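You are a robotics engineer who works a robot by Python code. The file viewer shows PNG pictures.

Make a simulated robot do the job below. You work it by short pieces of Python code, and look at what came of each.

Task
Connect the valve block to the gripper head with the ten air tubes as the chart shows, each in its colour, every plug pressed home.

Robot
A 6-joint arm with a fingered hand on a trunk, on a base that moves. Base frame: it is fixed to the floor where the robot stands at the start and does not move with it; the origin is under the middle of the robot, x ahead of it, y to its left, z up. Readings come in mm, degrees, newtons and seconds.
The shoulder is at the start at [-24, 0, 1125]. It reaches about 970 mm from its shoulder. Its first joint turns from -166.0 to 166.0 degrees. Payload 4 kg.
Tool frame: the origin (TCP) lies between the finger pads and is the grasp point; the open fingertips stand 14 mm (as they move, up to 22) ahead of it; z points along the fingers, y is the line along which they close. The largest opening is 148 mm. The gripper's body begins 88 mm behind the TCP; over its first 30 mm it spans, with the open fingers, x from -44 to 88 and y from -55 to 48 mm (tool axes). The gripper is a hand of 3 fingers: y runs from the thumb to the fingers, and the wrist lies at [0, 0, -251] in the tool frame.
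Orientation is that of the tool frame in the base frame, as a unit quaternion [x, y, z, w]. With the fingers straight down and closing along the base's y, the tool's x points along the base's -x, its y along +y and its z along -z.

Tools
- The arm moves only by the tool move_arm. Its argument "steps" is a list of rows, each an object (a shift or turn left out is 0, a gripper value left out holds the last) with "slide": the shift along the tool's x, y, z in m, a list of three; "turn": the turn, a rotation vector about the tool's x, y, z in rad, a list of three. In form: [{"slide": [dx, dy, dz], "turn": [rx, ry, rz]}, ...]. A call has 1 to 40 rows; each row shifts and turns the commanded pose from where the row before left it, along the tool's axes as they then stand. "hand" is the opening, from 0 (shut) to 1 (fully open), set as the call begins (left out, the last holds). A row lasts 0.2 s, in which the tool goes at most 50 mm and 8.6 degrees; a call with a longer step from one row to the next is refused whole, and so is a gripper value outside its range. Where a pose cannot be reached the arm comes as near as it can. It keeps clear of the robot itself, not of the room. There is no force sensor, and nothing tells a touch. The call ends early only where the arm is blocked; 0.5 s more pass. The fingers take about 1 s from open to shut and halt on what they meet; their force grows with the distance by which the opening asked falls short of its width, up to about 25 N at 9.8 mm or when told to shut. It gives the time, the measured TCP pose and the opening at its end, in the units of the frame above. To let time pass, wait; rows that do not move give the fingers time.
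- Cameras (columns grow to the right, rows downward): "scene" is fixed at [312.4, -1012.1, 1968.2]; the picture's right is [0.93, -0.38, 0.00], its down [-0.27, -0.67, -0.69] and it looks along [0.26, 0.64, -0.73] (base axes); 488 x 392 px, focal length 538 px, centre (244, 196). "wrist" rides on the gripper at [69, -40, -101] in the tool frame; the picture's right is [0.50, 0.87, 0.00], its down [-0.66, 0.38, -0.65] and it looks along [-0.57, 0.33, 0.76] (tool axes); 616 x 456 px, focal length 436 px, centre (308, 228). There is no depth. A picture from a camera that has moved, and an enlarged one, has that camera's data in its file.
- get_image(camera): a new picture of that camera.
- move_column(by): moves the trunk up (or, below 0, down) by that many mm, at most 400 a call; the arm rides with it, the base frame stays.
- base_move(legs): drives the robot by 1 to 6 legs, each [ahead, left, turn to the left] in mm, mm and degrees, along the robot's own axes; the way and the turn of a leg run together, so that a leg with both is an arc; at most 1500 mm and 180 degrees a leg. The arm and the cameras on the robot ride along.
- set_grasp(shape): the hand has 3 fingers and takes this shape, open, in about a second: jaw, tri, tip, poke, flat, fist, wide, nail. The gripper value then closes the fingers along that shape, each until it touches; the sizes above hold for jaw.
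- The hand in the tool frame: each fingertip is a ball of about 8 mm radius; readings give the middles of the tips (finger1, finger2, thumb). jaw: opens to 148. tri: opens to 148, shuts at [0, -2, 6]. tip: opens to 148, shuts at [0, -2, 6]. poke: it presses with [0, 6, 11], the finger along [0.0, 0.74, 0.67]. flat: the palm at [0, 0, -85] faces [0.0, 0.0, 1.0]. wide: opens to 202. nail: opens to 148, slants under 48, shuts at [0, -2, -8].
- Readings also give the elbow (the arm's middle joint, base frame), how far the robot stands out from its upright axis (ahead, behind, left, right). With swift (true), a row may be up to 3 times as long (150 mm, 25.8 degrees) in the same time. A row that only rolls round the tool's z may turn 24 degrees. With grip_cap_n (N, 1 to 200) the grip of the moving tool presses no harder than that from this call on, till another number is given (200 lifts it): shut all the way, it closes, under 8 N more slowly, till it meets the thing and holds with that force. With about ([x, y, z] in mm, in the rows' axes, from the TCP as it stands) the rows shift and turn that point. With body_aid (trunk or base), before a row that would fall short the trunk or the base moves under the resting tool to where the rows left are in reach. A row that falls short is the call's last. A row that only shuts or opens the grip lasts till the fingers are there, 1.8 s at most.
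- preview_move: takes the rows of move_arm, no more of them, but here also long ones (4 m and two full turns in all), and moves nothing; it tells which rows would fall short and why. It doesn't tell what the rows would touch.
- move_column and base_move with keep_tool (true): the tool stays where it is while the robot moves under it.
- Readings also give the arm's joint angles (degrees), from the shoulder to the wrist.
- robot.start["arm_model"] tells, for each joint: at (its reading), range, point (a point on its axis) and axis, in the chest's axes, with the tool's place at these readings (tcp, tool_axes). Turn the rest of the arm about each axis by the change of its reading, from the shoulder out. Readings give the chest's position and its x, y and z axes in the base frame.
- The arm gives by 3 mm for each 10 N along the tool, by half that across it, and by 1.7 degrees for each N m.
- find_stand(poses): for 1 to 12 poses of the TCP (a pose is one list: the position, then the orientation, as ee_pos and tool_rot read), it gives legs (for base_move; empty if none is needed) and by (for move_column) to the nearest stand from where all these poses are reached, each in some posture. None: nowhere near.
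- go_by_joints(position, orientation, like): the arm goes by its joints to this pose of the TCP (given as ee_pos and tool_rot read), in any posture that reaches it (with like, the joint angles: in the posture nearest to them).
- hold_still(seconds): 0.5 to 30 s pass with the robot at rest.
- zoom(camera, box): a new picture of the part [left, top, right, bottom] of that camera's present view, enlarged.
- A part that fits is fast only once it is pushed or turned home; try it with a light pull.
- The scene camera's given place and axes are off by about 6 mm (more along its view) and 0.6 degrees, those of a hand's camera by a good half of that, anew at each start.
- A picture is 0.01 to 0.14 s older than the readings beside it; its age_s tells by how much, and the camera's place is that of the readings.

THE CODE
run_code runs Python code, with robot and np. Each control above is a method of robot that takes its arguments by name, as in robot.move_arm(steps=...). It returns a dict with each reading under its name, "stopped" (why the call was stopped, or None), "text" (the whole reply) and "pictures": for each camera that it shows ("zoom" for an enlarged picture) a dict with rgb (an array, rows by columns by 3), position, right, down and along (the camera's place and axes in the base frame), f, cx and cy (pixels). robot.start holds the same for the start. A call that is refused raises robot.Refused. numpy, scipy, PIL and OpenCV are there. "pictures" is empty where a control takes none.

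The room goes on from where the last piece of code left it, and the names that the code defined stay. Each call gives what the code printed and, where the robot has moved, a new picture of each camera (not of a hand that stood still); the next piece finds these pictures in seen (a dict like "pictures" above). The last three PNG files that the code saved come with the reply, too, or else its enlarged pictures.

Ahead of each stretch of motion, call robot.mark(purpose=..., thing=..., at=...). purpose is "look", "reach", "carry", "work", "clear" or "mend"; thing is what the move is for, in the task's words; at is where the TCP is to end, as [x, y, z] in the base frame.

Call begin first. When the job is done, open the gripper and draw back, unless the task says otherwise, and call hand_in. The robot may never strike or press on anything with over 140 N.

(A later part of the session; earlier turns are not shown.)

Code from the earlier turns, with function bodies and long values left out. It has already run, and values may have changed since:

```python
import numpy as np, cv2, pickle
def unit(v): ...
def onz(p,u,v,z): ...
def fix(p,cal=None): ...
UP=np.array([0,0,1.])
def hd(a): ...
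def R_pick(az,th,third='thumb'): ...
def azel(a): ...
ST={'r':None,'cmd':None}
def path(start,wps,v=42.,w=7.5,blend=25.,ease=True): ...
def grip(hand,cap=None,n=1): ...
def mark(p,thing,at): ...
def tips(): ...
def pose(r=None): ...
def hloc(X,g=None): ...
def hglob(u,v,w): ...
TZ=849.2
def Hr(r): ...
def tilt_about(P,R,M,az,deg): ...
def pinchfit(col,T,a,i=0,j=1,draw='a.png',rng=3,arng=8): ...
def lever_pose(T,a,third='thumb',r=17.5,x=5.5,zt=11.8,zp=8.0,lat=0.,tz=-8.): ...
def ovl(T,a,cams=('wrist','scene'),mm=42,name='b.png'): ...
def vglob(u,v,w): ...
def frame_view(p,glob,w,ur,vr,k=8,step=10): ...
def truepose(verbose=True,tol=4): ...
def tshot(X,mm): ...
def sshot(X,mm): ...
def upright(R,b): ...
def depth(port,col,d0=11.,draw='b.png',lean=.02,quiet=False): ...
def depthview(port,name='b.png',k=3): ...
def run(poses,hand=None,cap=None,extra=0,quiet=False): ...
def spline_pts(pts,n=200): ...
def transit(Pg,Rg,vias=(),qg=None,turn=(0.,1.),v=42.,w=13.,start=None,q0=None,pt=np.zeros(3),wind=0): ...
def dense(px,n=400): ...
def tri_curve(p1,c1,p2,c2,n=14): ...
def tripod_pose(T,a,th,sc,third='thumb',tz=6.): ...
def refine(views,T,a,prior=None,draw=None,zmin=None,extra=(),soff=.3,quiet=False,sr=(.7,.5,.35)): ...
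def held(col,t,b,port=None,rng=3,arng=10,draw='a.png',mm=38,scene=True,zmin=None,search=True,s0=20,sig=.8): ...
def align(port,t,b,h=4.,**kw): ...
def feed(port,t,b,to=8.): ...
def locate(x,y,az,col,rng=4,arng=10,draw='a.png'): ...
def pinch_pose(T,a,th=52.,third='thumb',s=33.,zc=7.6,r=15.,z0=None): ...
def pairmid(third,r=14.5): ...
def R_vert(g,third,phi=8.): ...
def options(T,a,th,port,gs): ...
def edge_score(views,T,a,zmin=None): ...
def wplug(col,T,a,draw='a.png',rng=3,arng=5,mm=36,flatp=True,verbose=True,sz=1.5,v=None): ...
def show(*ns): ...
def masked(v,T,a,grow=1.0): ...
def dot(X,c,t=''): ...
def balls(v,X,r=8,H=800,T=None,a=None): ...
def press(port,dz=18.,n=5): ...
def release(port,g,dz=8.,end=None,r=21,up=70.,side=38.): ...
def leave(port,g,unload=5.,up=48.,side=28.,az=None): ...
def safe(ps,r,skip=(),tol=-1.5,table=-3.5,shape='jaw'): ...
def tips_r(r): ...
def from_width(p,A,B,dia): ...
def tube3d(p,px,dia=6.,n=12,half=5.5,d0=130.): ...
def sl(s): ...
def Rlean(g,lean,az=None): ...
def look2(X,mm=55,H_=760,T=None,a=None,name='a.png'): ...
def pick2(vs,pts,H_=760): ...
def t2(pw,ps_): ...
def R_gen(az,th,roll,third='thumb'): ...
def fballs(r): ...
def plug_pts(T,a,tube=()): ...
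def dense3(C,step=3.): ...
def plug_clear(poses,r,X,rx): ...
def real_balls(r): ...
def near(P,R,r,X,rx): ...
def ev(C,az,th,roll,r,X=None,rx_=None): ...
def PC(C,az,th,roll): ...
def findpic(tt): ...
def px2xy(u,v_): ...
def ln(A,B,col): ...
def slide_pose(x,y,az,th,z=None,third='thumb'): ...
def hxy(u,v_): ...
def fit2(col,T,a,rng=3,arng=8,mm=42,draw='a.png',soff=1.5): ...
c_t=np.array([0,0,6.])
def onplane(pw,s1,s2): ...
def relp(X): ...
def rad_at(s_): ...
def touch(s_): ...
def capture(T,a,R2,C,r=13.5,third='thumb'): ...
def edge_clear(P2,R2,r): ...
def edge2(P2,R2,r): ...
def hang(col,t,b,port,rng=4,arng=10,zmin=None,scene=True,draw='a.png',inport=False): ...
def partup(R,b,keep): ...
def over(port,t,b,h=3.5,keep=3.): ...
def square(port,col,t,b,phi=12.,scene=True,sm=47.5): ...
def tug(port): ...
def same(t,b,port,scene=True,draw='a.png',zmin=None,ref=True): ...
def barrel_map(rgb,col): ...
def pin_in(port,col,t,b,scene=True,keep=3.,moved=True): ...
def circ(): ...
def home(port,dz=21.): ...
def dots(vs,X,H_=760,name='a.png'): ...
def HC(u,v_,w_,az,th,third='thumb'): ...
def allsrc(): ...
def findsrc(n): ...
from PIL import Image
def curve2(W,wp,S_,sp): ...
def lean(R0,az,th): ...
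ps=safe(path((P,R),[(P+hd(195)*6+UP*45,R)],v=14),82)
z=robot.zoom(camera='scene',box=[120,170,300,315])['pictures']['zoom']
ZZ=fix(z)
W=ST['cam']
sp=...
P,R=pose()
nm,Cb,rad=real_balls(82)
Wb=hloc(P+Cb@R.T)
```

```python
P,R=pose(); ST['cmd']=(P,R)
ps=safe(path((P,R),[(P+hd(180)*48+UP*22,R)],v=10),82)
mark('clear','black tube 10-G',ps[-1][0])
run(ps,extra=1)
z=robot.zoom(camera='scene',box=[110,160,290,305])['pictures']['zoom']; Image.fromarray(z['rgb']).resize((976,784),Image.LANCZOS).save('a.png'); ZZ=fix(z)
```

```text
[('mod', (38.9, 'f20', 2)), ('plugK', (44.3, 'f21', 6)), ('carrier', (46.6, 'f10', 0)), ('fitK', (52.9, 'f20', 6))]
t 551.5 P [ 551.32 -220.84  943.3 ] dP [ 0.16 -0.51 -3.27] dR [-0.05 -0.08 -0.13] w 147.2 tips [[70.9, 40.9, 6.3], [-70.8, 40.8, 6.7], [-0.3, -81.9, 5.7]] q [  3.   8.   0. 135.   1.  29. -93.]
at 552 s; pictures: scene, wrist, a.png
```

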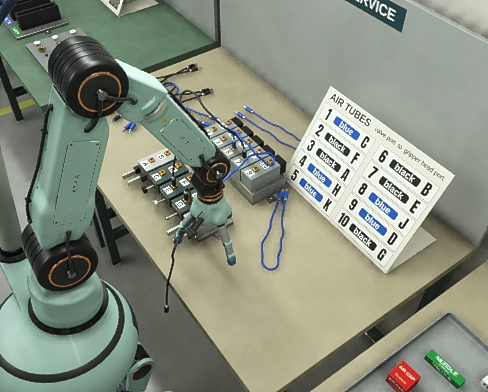

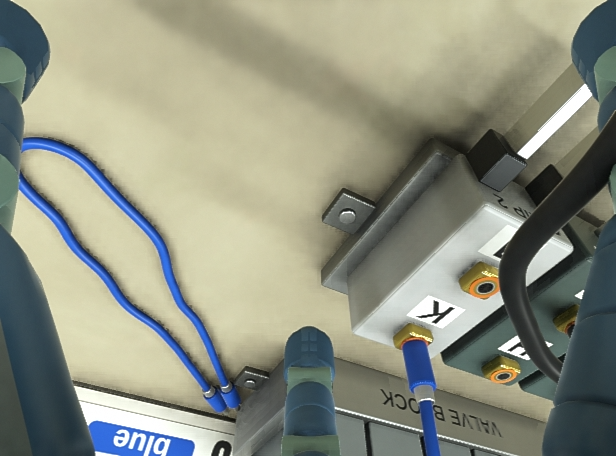

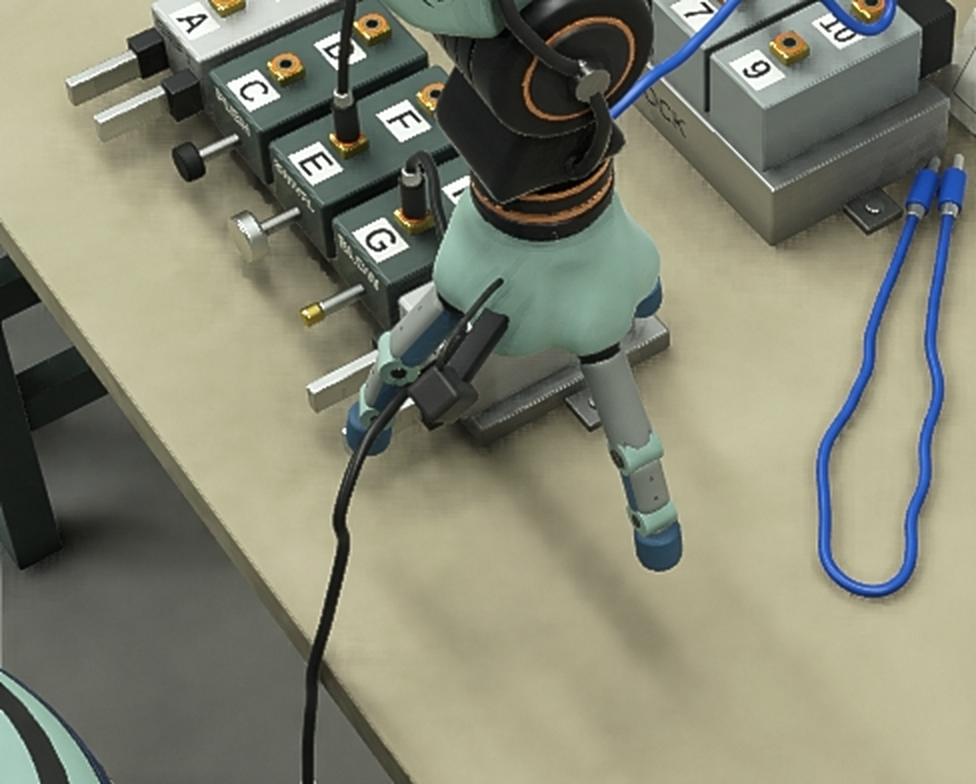

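```python
print({k:v for k,v in ST['r'].items() if k not in('pictures','text')})
print(ST['r']['text'])
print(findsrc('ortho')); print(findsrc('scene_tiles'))
v=sshot(hglob(150,-250,0),160); Image.fromarray(v['rgb']).resize((1464,1176),Image.LANCZOS).save('a.png'); VB=v
```

```text
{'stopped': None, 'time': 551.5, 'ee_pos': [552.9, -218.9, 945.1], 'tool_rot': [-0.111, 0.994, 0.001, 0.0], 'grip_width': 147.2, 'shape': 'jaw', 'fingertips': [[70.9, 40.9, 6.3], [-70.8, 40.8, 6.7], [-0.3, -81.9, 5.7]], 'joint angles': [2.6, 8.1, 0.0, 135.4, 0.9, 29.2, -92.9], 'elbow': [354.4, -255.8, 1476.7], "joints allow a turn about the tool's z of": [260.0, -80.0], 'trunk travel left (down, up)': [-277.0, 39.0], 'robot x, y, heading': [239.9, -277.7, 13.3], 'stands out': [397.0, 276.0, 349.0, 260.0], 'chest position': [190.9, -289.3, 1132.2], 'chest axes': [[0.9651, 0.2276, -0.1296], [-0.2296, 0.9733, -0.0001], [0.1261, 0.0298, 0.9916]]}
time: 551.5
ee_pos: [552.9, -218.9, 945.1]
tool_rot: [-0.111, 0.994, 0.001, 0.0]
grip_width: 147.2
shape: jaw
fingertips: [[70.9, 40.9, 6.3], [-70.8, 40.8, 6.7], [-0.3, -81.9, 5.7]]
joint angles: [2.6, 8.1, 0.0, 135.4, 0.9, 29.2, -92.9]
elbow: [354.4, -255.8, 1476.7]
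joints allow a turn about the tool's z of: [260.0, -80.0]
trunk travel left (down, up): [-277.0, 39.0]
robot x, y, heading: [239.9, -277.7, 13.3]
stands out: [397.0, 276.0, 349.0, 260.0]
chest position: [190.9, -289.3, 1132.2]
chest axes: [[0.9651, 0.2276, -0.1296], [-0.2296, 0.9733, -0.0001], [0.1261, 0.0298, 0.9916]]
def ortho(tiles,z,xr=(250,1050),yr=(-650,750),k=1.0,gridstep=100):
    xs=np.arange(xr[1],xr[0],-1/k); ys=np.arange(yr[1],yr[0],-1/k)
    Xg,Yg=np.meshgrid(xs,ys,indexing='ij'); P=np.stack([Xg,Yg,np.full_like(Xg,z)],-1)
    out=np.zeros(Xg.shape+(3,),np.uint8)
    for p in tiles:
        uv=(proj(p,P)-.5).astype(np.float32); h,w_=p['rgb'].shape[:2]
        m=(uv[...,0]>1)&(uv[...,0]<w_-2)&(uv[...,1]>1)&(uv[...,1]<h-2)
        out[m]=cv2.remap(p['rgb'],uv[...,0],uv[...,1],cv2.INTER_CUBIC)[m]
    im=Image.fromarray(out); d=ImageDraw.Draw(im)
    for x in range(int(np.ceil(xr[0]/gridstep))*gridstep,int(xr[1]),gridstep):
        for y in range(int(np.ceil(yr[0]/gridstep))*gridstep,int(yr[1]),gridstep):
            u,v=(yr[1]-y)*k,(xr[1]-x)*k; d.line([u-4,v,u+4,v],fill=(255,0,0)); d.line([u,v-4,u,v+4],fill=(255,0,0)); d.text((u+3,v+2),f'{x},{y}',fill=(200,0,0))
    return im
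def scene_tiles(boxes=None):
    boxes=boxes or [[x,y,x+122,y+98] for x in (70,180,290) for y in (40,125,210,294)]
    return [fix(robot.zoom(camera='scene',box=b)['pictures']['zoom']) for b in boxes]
at 552 s; pictures: a.png
```

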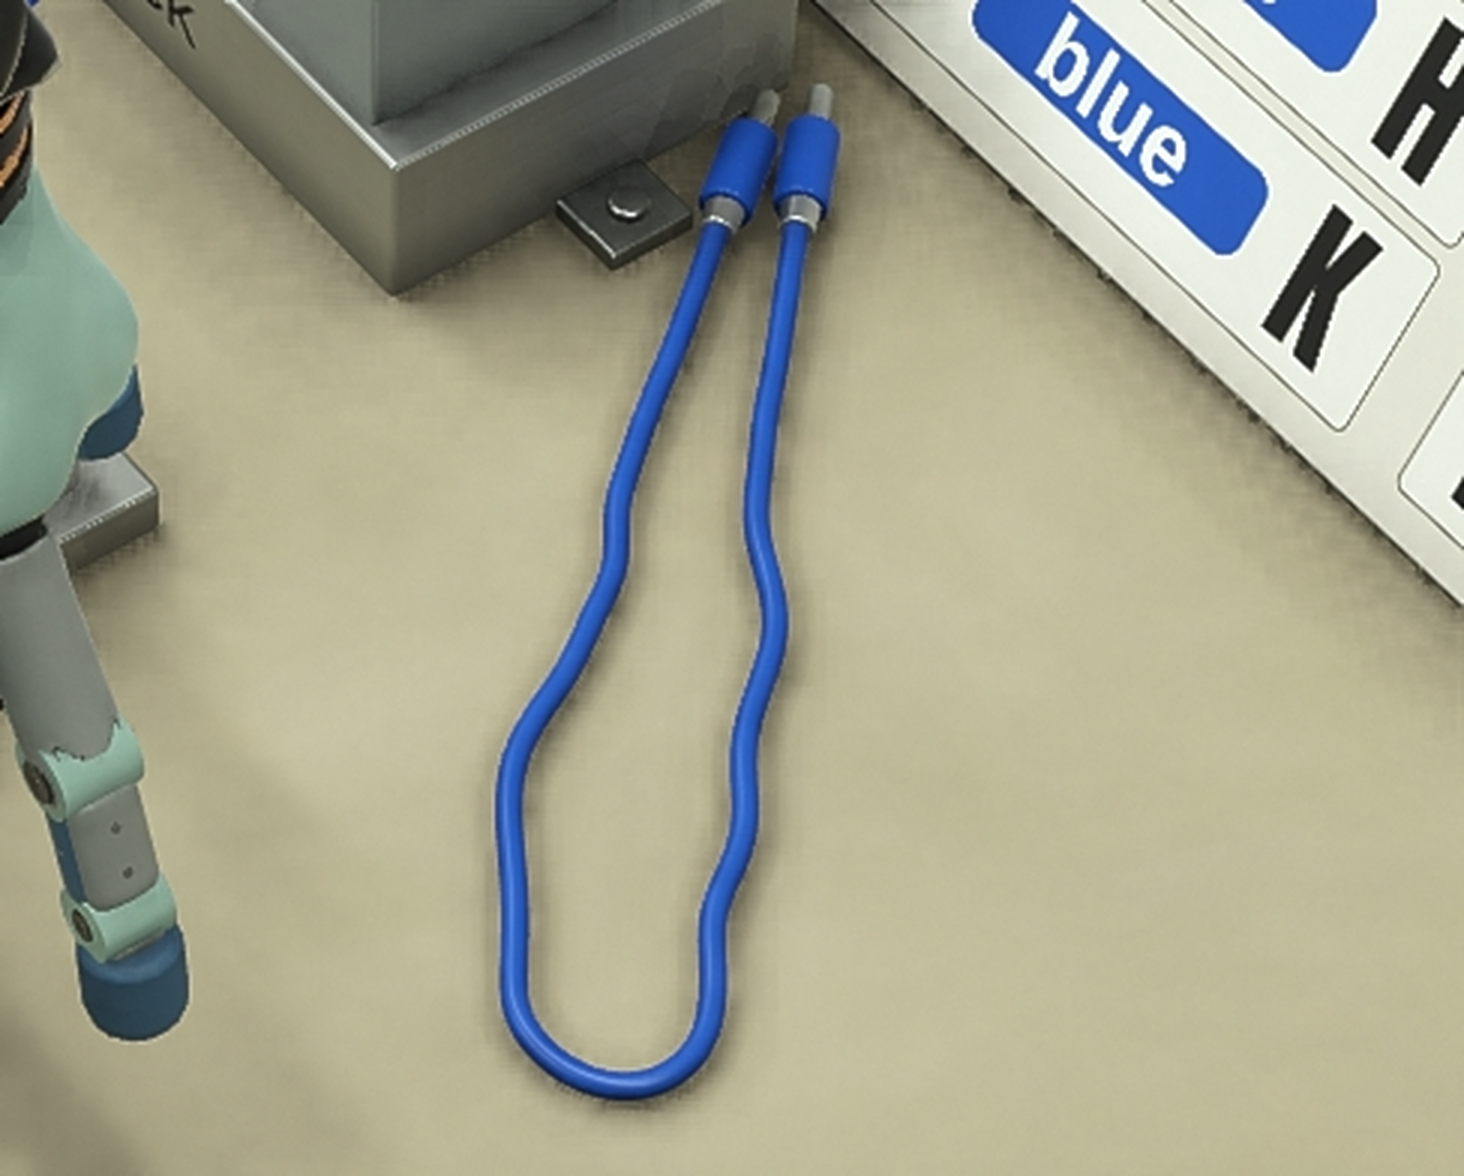

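```python
def trace(v,pts,k=3.,z=3.):
    X=np.array([onz(v,u/k,w_/k,TZ+z) for u,w_ in pts]); s_=np.r_[0,np.cumsum(np.linalg.norm(np.diff(X,axis=0),axis=1))]; return X,s_
X1,s1=trace(VB,[(722,228),(690,310),(650,410),(622,490),(615,560),(592,622),(552,692),(516,760),(510,830),(513,930),(517,1010),(560,1068),(625,1085),(685,1062),(711,1000),(714,915),(742,835),(744,745),(772,640),(757,520),(770,400),(795,230)])
for X,s_ in zip(X1,s1): print(round(s_+45),hloc(X).round())
```

```text
45 [ 212. -167.    3.]
72 [ 191. -182.    3.]
103 [ 165. -201.    3.]
128 [ 146. -216.    3.]
148 [ 132. -231.    3.]
166 [ 118. -242.    3.]
187 [  99. -252.    3.]
208 [  82. -263.    3.]
226 [  69. -277.    3.]
252 [  54. -298.    3.]
273 [  43. -315.    3.]
290 [  41. -332.    3.]
303 [  50. -343.    3.]
317 [  63. -345.    3.]
334 [  77. -336.    3.]
356 [  91. -319.    3.]
378 [ 109. -306.    3.]
402 [ 124. -287.    3.]
431 [ 146. -268.    3.]
465 [ 165. -240.    3.]
501 [ 189. -214.    3.]
553 [ 225. -177.    3.]
at 552 s; pictures: none, as the robot has not moved
```

```python
P,R=pose(); ST['cmd']=(P,R)
Pg=hglob(-98,-165,165)-R@c_t
ps=safe(transit(Pg,R,vias=[hglob(-85,-190,125)],pt=c_t,v=20),82)
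mark('clear','black tube 10-G',Pg)
run(ps,extra=1)
z=robot.zoom(camera='scene',box=[90,150,310,327])['pictures']['zoom']; Image.fromarray(z['rgb']).resize((976,784),Image.LANCZOS).save('a.png'); ZZ=fix(z)
```

```text
transit rows 9 roll -0.0 end [-11.  -7.   0. 138.  -2.  42. -77.] min [-11.  -7.   0. 135.  -2.  29. -93.] max [  3.   8.   0. 139.   1.  42. -77.] step 2.0
[('plugK', (31.1, 'f20', 3)), ('mod', (38.6, 'f20', 0)), ('fitK', (46.2, 'f20', 2)), ('fitJ', (48.9, 'f20', 3))]
t 554.0 P [ 490.9  -162.63 1021.84] dP [0.1  1.1  1.64] dR [-0.02 -0.06  0.15] w 146.8 tips [[70.9, 40.9, 6.3], [-70.8, 40.8, 6.7], [-0.3, -81.9, 5.7]] q [-12.  -8.   0. 138.  -2.  42. -77.]
at 556 s; pictures: scene, wrist, a.png
```

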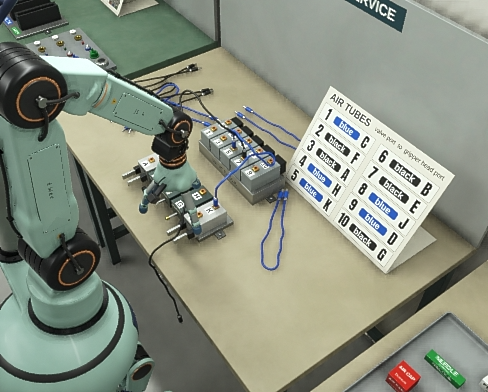

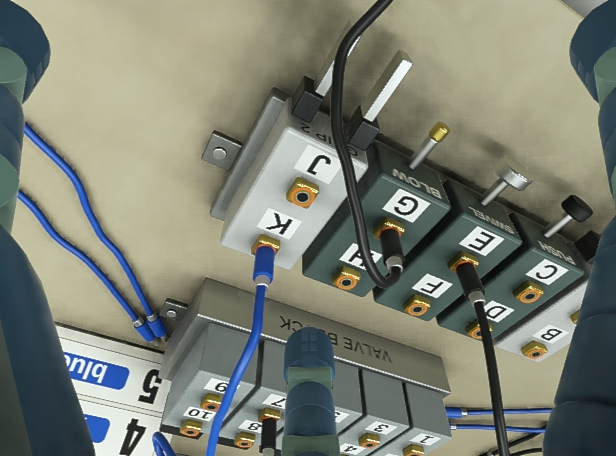

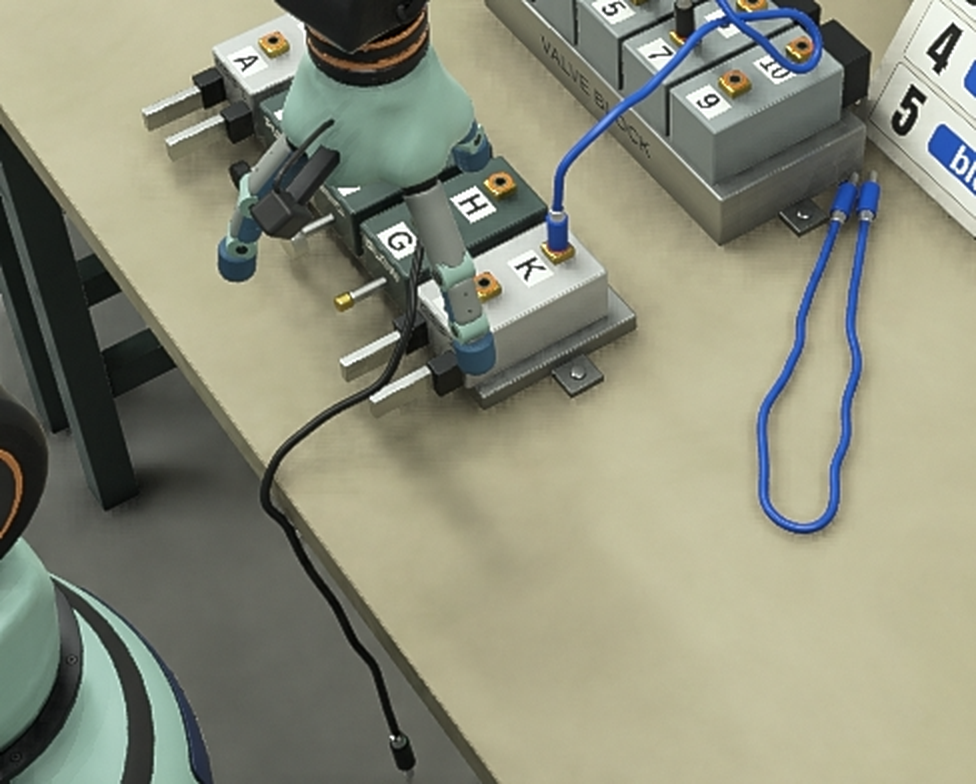

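```python
YAW=13.65
def tpinch(X,azl,third='thumb',z=8.6,th=0.01):
    R2=R_pick(azl,th,third); C=np.array([X[0],X[1],TZ+z])-hd(azl)*3.25; return C-R2@c_t,R2
P,R=pose(); ST['cmd']=(P,R)
Xp=hglob(100,-251.6,3); azl=120+YAW
Pg,Rg=tpinch(Xp,azl,z=32)
ps=safe(transit(Pg,Rg,vias=[hglob(0,-232,150),hglob(85,-252,85)],pt=c_t,v=40,w=15),24)
ST['thing']='blue tube 9-D'; mark('reach',ST['thing'],Pg-UP*23)
run(ps,hand=Hr(22),cap=200,extra=1)
truepose(); vs=look2(Xp,50); dots(vs,list(X1[3:9])+[Xp])
```

```text
transit rows 14 roll 149.0 end [  4.  31.   0. 106.   1.  35.  55.] min [-12.  -8.   0. 106.  -2.  35. -77.] max [  4.  31.   0. 138.   1.  42.  55.] step 13.0
[('table', (22.5, 'f10', 13)), ('mod', (47.5, 'th2', 13)), ('valve', (54.1, 'cam', 13)), ('plate', (59.8, 'th0', 13))]
t 559.0 P [ 704.27 -206.23  886.65] dP [-1.59 -2.74 -0.55] dR [0.04 0.03 0.12] w 29.6 tips [[19.1, 11.4, 6.1], [-19.0, 10.8, 6.3], [-0.1, -21.5, 6.1]] q [  4.  31.   0. 107.   1.  35.  54.]
no ports seen
at 559 s; pictures: scene, wrist, a.png
```

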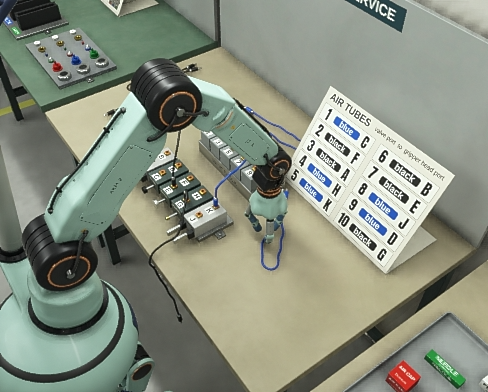

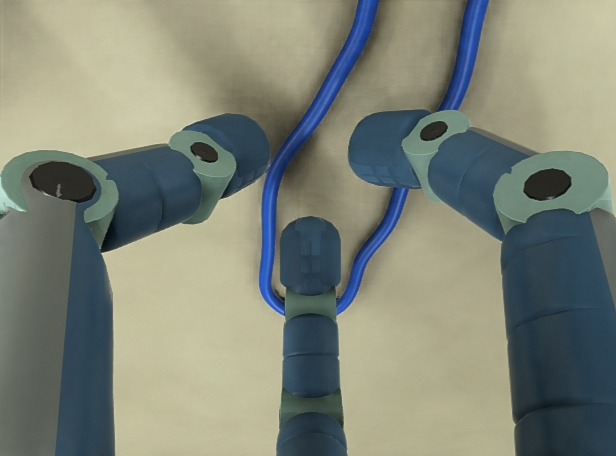

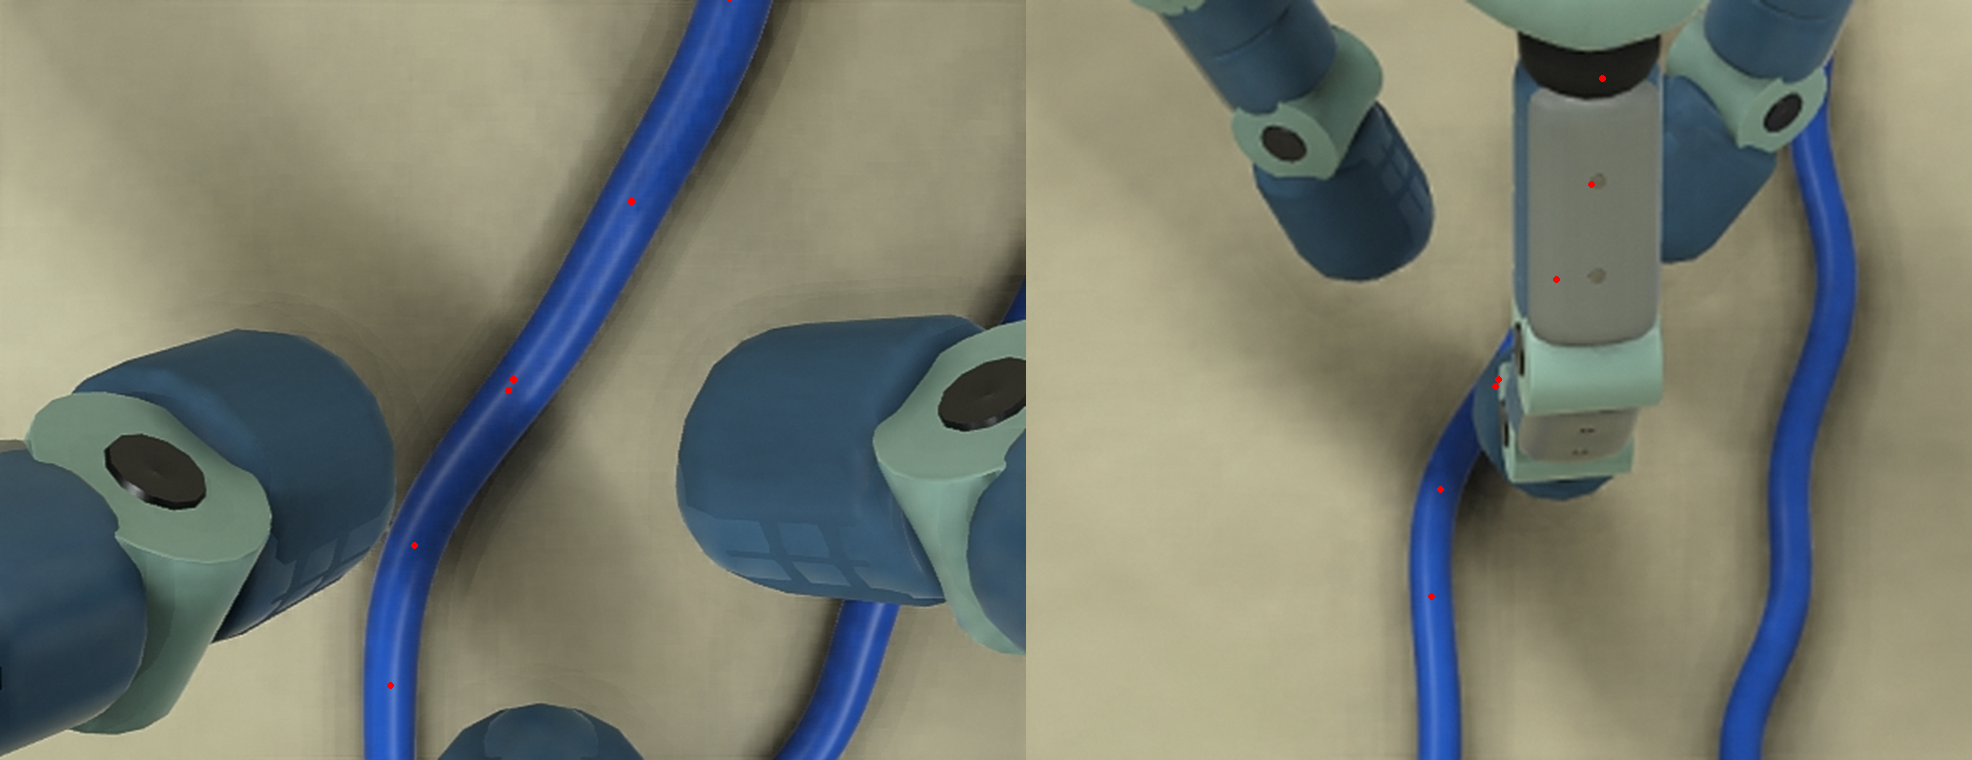

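```python
P,R=pose(); ST['cmd']=(P,R)
Pg,Rg=tpinch(Xp,azl,z=8.3)
ps=path((P,R),[(Pg,Rg)],v=11)
run(ps,extra=0,quiet=True)
grip(0,5)
print(hloc(tips()))
truepose(); vs=look2(Xp,45)
```

```text
t 561.9 P [ 706.99 -202.86  867.61] dP [1.12 0.63 4.11] dR [-0.03 -0.06  0.16] w 0.1 tips [[7.4, 4.5, 9.0], [-5.5, 3.1, 8.4], [-0.8, -7.9, 8.0]] q [  4.  33.   0. 106.   1.  33.  55.]
[[ 111.53 -254.25    9.41]
 [  99.67 -259.52   10.01]
 [  98.21 -247.65   10.4 ]]
no ports seen
at 562 s; pictures: scene, wrist, a.png
```

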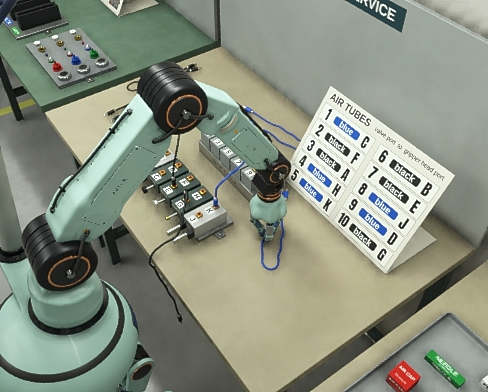

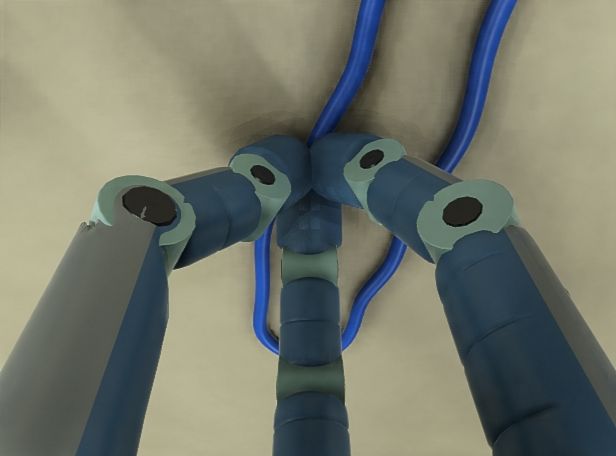

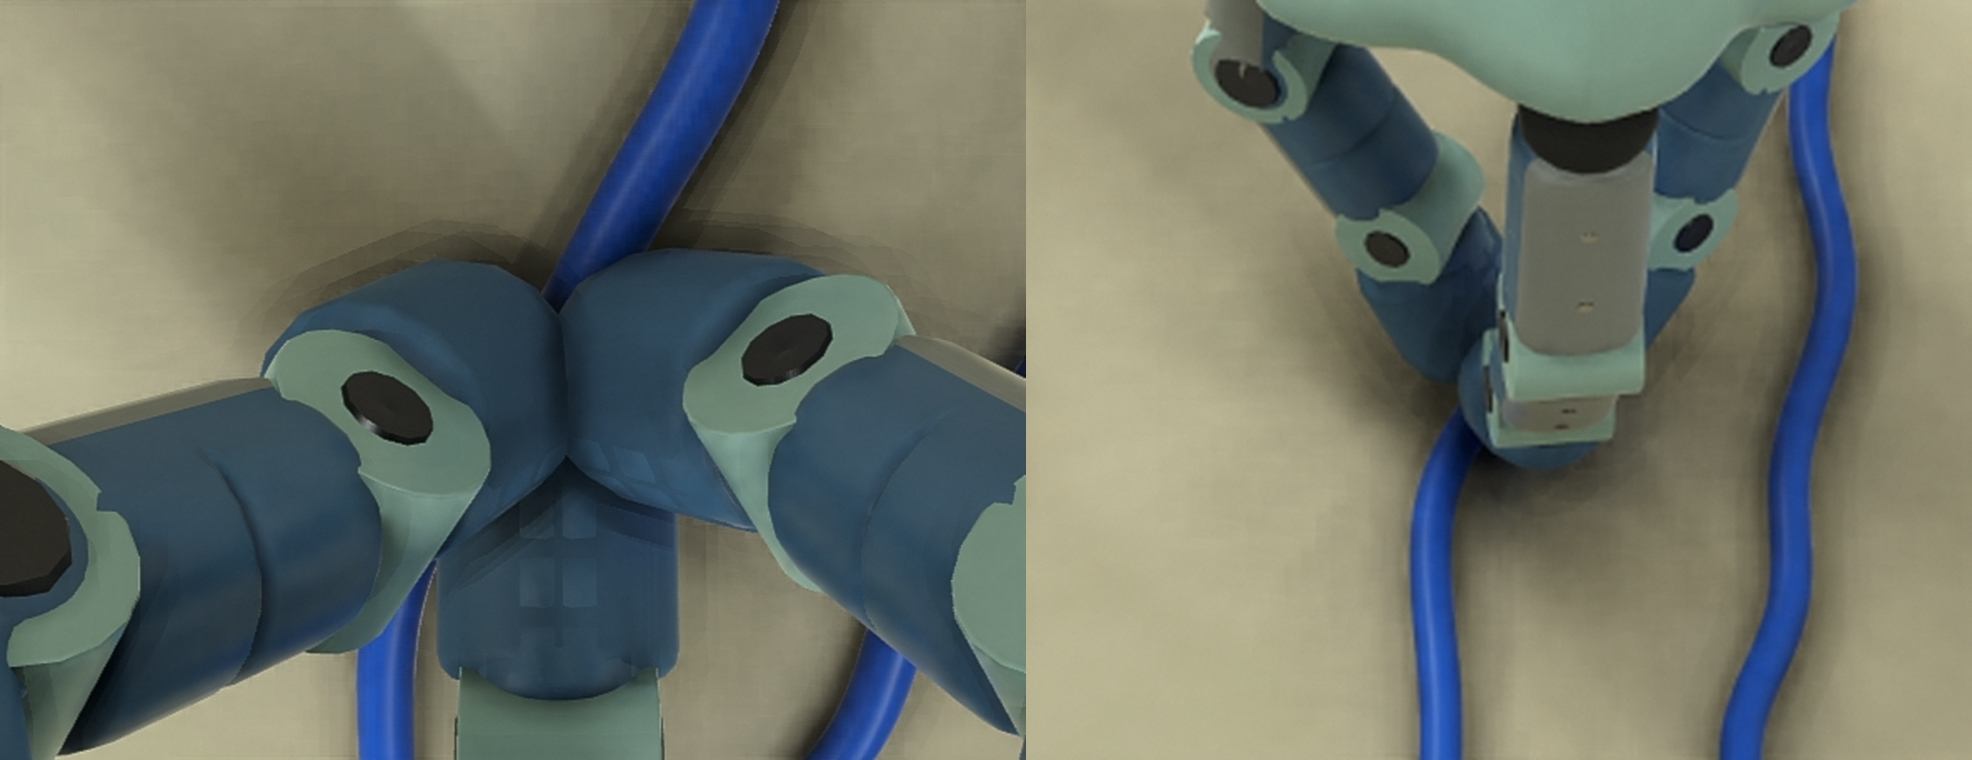

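```python
Pc,Rc=ST['cmd']; C0=Pc+Rc@c_t
C1=hglob(62,-305,9.8)
ps=transit(C1-Rc@c_t,Rc,vias=[(C0+C1)/2+hd(120+YAW)*4+UP*.7],pt=c_t,v=16)
mark('carry',ST['thing'],ps[-1][0])
run(ps,extra=1)
v=sshot(hglob(100,-300,0),190); Image.fromarray(v['rgb']).resize((976,784),Image.LANCZOS).save('a.png'); VB=v
```

```text
transit rows 7 roll 0.0 end [ 11.  31.   0. 113.   3.  29.  46.] min [  4.  31.   0. 106.   1.  29.  46.] max [ 11.  33.   0. 113.   3.  33.  55.] step 2.0
t 563.9 P [ 679.69 -260.47  868.54] dP [0.39 1.53 3.54] dR [ 0.09 -0.08  0.21] w 0.1 tips [[5.2, 2.9, 6.9], [-4.0, 1.7, 7.9], [-0.5, -5.9, 6.7]] q [ 10.  30.   0. 113.   3.  29.  46.]
at 564 s; pictures: scene, wrist, a.png
```

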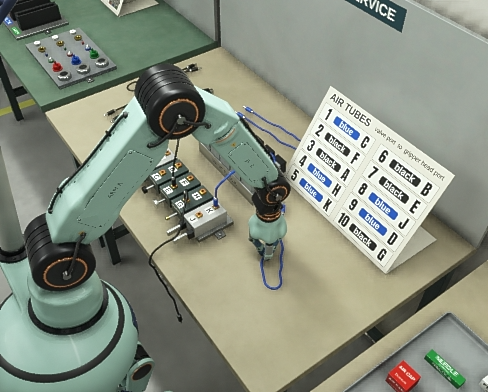

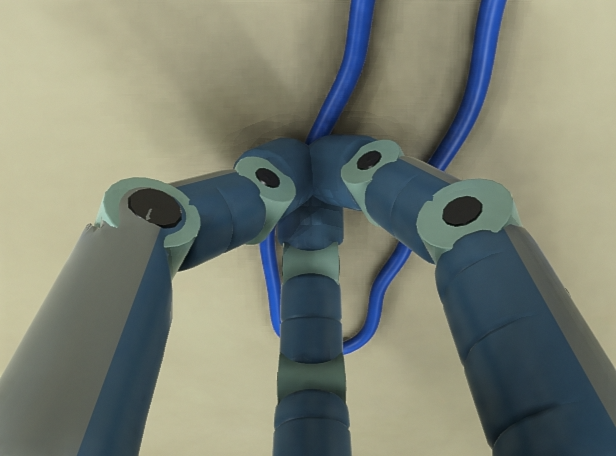

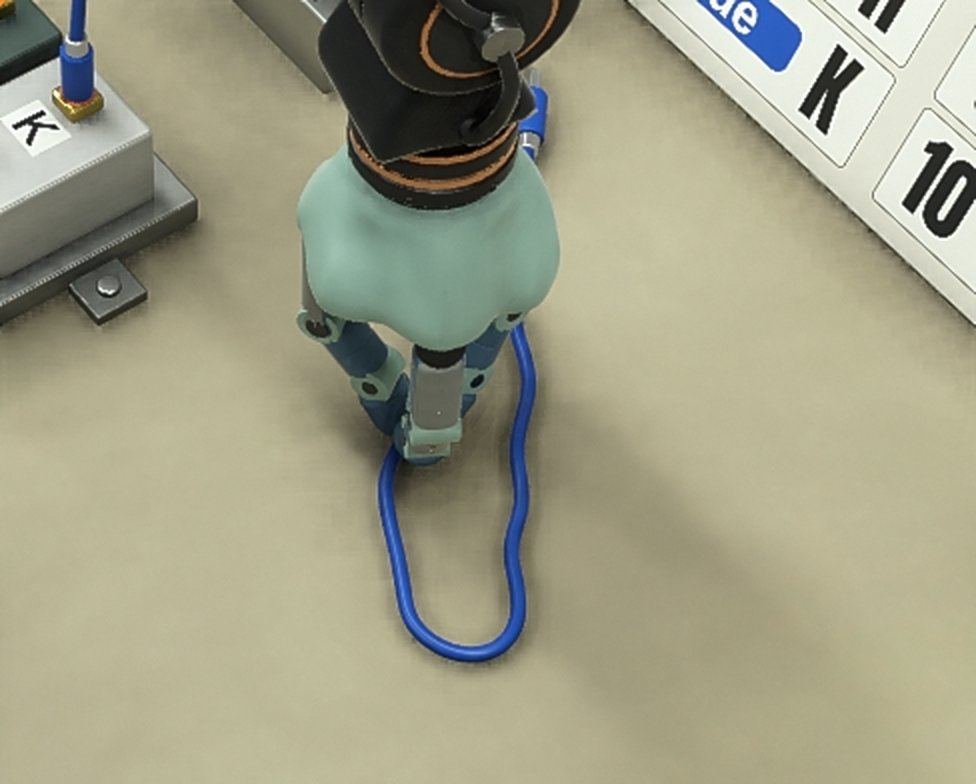

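```python
Pc,Rc=ST['cmd']
Rg=R_pick(azl+138,0.01); C1=hglob(-45,-372,10.5)
ps=transit(C1-Rg@c_t,Rg,vias=[hglob(40,-368,10.5),hglob(8,-398,10.5)],pt=c_t,v=16,w=9,turn=(.08,1.))
print([(hloc(p[0]+p[1]@c_t)[:2]+185*hd(azel(-p[1][:,1])[0]-YAW-82)[:2]).round().tolist() for p in ps])
safe(ps,8)
mark('carry',ST['thing'],ps[-1][0])
run(ps,extra=1)
v=sshot(hglob(-70,-350,0),210); Image.fromarray(v['rgb']).resize((976,784),Image.LANCZOS).save('a.png'); VB=v
```

```text
transit rows 22 roll -138.0 end [  24.   24.    0.  129.    9.   20. -111.] min [  10.   24.    0.  113.    3.   20. -111.] max [ 24.  31.   0. 129.   9.  29.  46.] step 10.0
[[208.0, -192.0], [206.0, -195.0], [201.0, -196.0], [191.0, -194.0], [175.0, -190.0], [152.0, -183.0], [124.0, -179.0], [94.0, -177.0], [63.0, -180.0], [31.0, -186.0], [-2.0, -196.0], [-36.0, -209.0], [-69.0, -224.0], [-102.0, -240.0], [-132.0, -256.0], [-159.0, -274.0], [-183.0, -293.0], [-203.0, -314.0], [-216.0, -333.0], [-224.0, -347.0], [-228.0, -356.0], [-230.0, -359.0]]
[('table', (0.3, 'f10', 0)), ('tabR', (87.1, 'th2', 0)), ('valve', (90.3, 'cam', 0)), ('mod', (91.1, 'cam', 0))]
t 568.6 P [ 594.13 -351.13  868.13] dP [3.   1.23 2.43] dR [ 0.19 -0.33  0.07] w 0.1 tips [[3.9, 5.3, 7.6], [-4.0, 1.7, 7.9], [0.0, -5.1, 6.9]] q [  24.   24.    0.  129.    9.   20. -111.]
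at 569 s; pictures: scene, wrist, a.png
```

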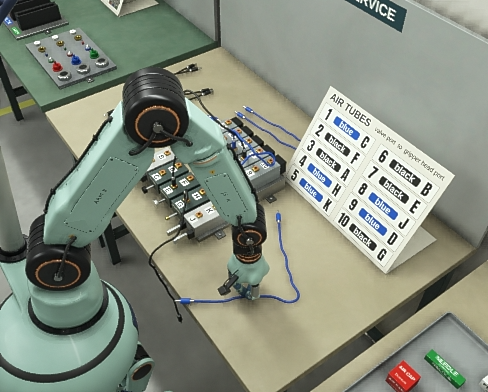

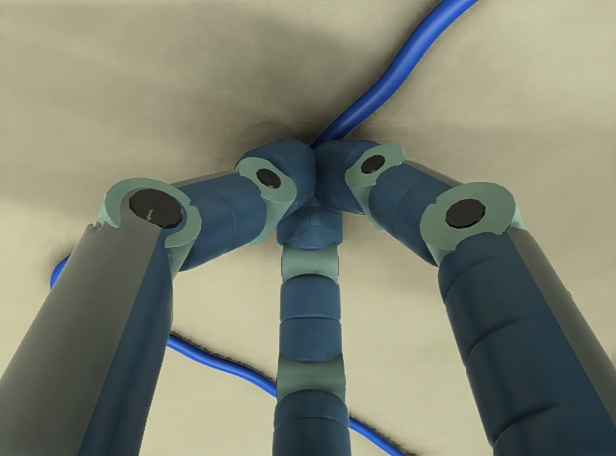

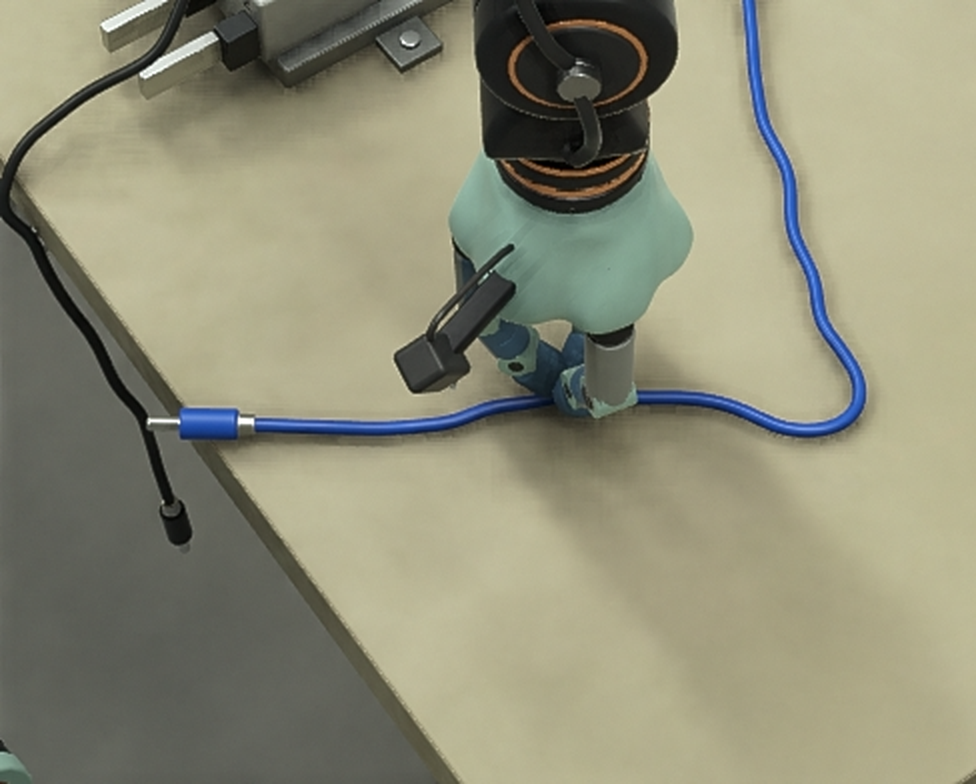

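```python
Xs,ss=trace(VB,[(150,424),(254,425),(400,427),(470,415),(550,402),(660,398),(740,408),(815,431),(859,392),(822,320),(790,200),(757,100),(748,0)],k=2.)
print([(round(s_),hloc(X)[:2].round().tolist()) for X,s_ in zip(Xs,ss)])
Pc,Rc=ST['cmd']
Rg=R_pick(azl+158,0.01); C1=hglob(-98,-352,10.5)
ps=transit(C1-Rg@c_t,Rg,pt=c_t,v=12,w=6)
safe(ps,8)
mark('carry',ST['thing'],ps[-1][0])
run(ps,extra=1)
v=sshot(hglob(-130,-350,0),170); Image.fromarray(v['rgb']).resize((976,784),Image.LANCZOS).save('a.png'); VB=v
```

```text
[(0, [-195.0, -283.0]), (44, [-160.0, -308.0]), (105, [-111.0, -344.0]), (134, [-84.0, -356.0]), (169, [-53.0, -371.0]), (215, [-14.0, -396.0]), (249, [11.0, -419.0]), (282, [30.0, -446.0]), (309, [57.0, -442.0]), (348, [67.0, -405.0]), (412, [95.0, -347.0]), (469, [118.0, -295.0]), (529, [151.0, -245.0])]
transit rows 7 roll -20.0 end [  25.   20.    0.  140.   13.   14. -136.] min [  24.   20.    0.  129.    9.   14. -136.] max [  25.   24.    0.  140.   13.   20. -111.] step 5.0
[('table', (1.0, 'f10', 6)), ('tabR', (143.3, 'f22', 6)), ('plate', (153.5, 'f22', 6)), ('mod', (158.9, 'f22', 6))]
t 570.5 P [ 537.37 -343.28  867.4 ] dP [2.46 2.16 1.7 ] dR [ 0.1  -0.12 -0.19] w 0.1 tips [[4.0, 3.8, 6.6], [-4.0, 1.7, 7.9], [0.2, -5.3, 7.1]] q [  24.   20.    0.  140.   13.   14. -135.]
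at 571 s; pictures: scene, wrist, a.png
```

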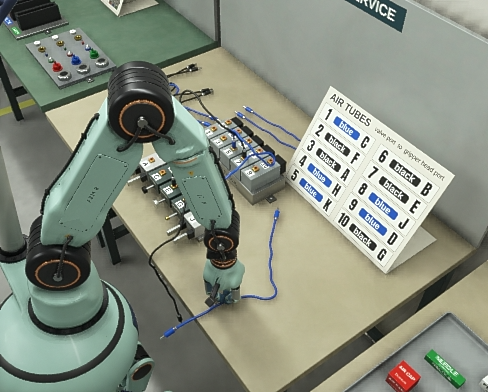

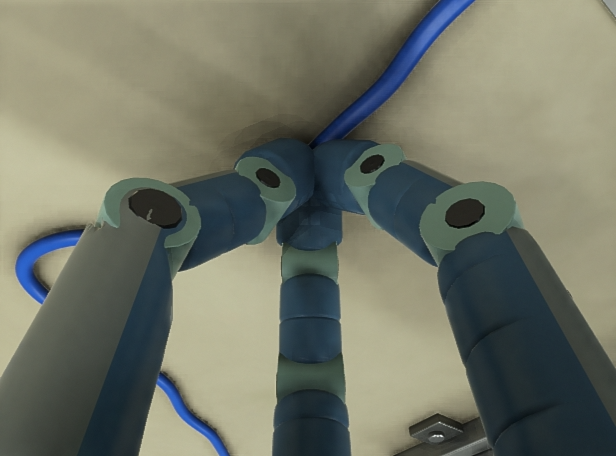

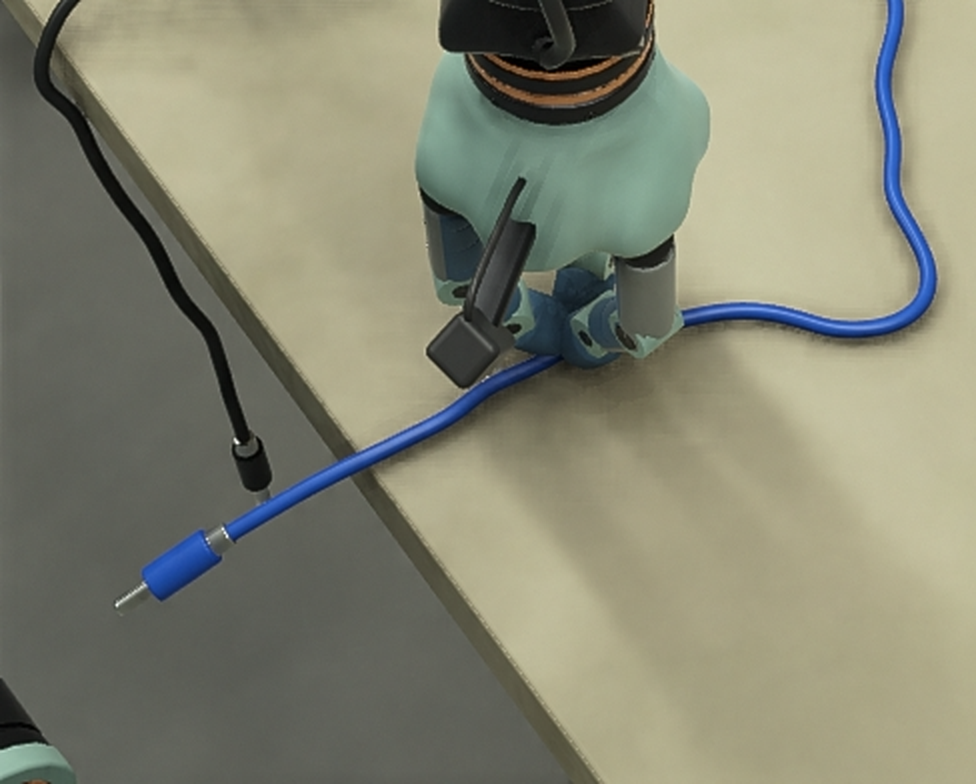

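```python
def guess_edge(v,pe,pf,pt,k=2.):
    """edge crossing, ferrule end, tip pixels -> plug, assuming the tube stays in one upright plane"""
    E=onz(v,pe[0]/k,pe[1]/k,TZ+3); best=None
    for dr in np.arange(0,50,1.):
        for zf in np.arange(-35,6,1.):
            F=onz(v,pf[0]/k,pf[1]/k,TZ+zf); T=onz(v,pt[0]/k,pt[1]/k,TZ+zf-45*np.sin(np.radians(dr)))
            L=np.linalg.norm((F-E)[:2]); e=abs(np.linalg.norm(T-F)-45)*.7+abs((3-zf)/L-np.tan(np.radians(dr*.68)))*20+abs((azel(T-F)[0]-azel(F-E)[0]+180)%360-180)*.15+abs(dr-L*.36)*.08
            if best is None or e<best[0]: best=(e,T,F)
    _,T,F=best; a=unit(T-F); print('edge',hloc(E).round(),'ferrule',hloc(F).round(),'azel',azel(a)); return F+a*45,a
T,a=guess_edge(VB,(362,458),(230,533),(116,605))
P,R=pose(); ST['cmd']=(P,R)
R2=R_pick(azel(a)[0],36); C=T-a*51; Pg=C-R2@c_t-R2[:,2]*20+UP*22
ps=safe(transit(Pg,R2,vias=[P+R@c_t+UP*28+hd(193)*10,hglob(-160,-345,55)],turn=(.15,1.),pt=c_t,v=30),19)
mark('reach',ST['thing'],Pg)
run(ps,hand=Hr(19),cap=200,extra=1)
truepose(verbose=False)
vs=look2(T-a*35,55,T=T,a=a)
```

```text
<string>:93: RuntimeWarning: invalid value encountered in arcsin
edge [-179. -348.    3.] ferrule [-227. -341.   -9.] azel (-176.2, -20.2)
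transit rows 14 roll 108.0 end [ 24.  28.   0. 132.  -8.  49.  -8.] min [  24.   15.    0.  132.   -8.   14. -135.] max [ 25.  28.   0. 140.  13.  49.  -8.] step 14.0
[('table', (4.7, 'f10', 0)), ('tabR', (136.2, 'f22', 0)), ('plate', (148.4, 'f22', 0)), ('bar', (152.2, 'f12', 10))]
t 573.8 P [ 426.84 -364.95  885.99] dP [-0.89 -1.53  0.69] dR [-0.38 -0.16  0.08] w 20.8 tips [[15.7, 9.0, 6.3], [-16.1, 9.5, 6.0], [0.8, -18.6, 6.1]] q [ 24.  27.   0. 132.  -8.  48.  -8.]
at 574 s; pictures: scene, wrist, a.png
```

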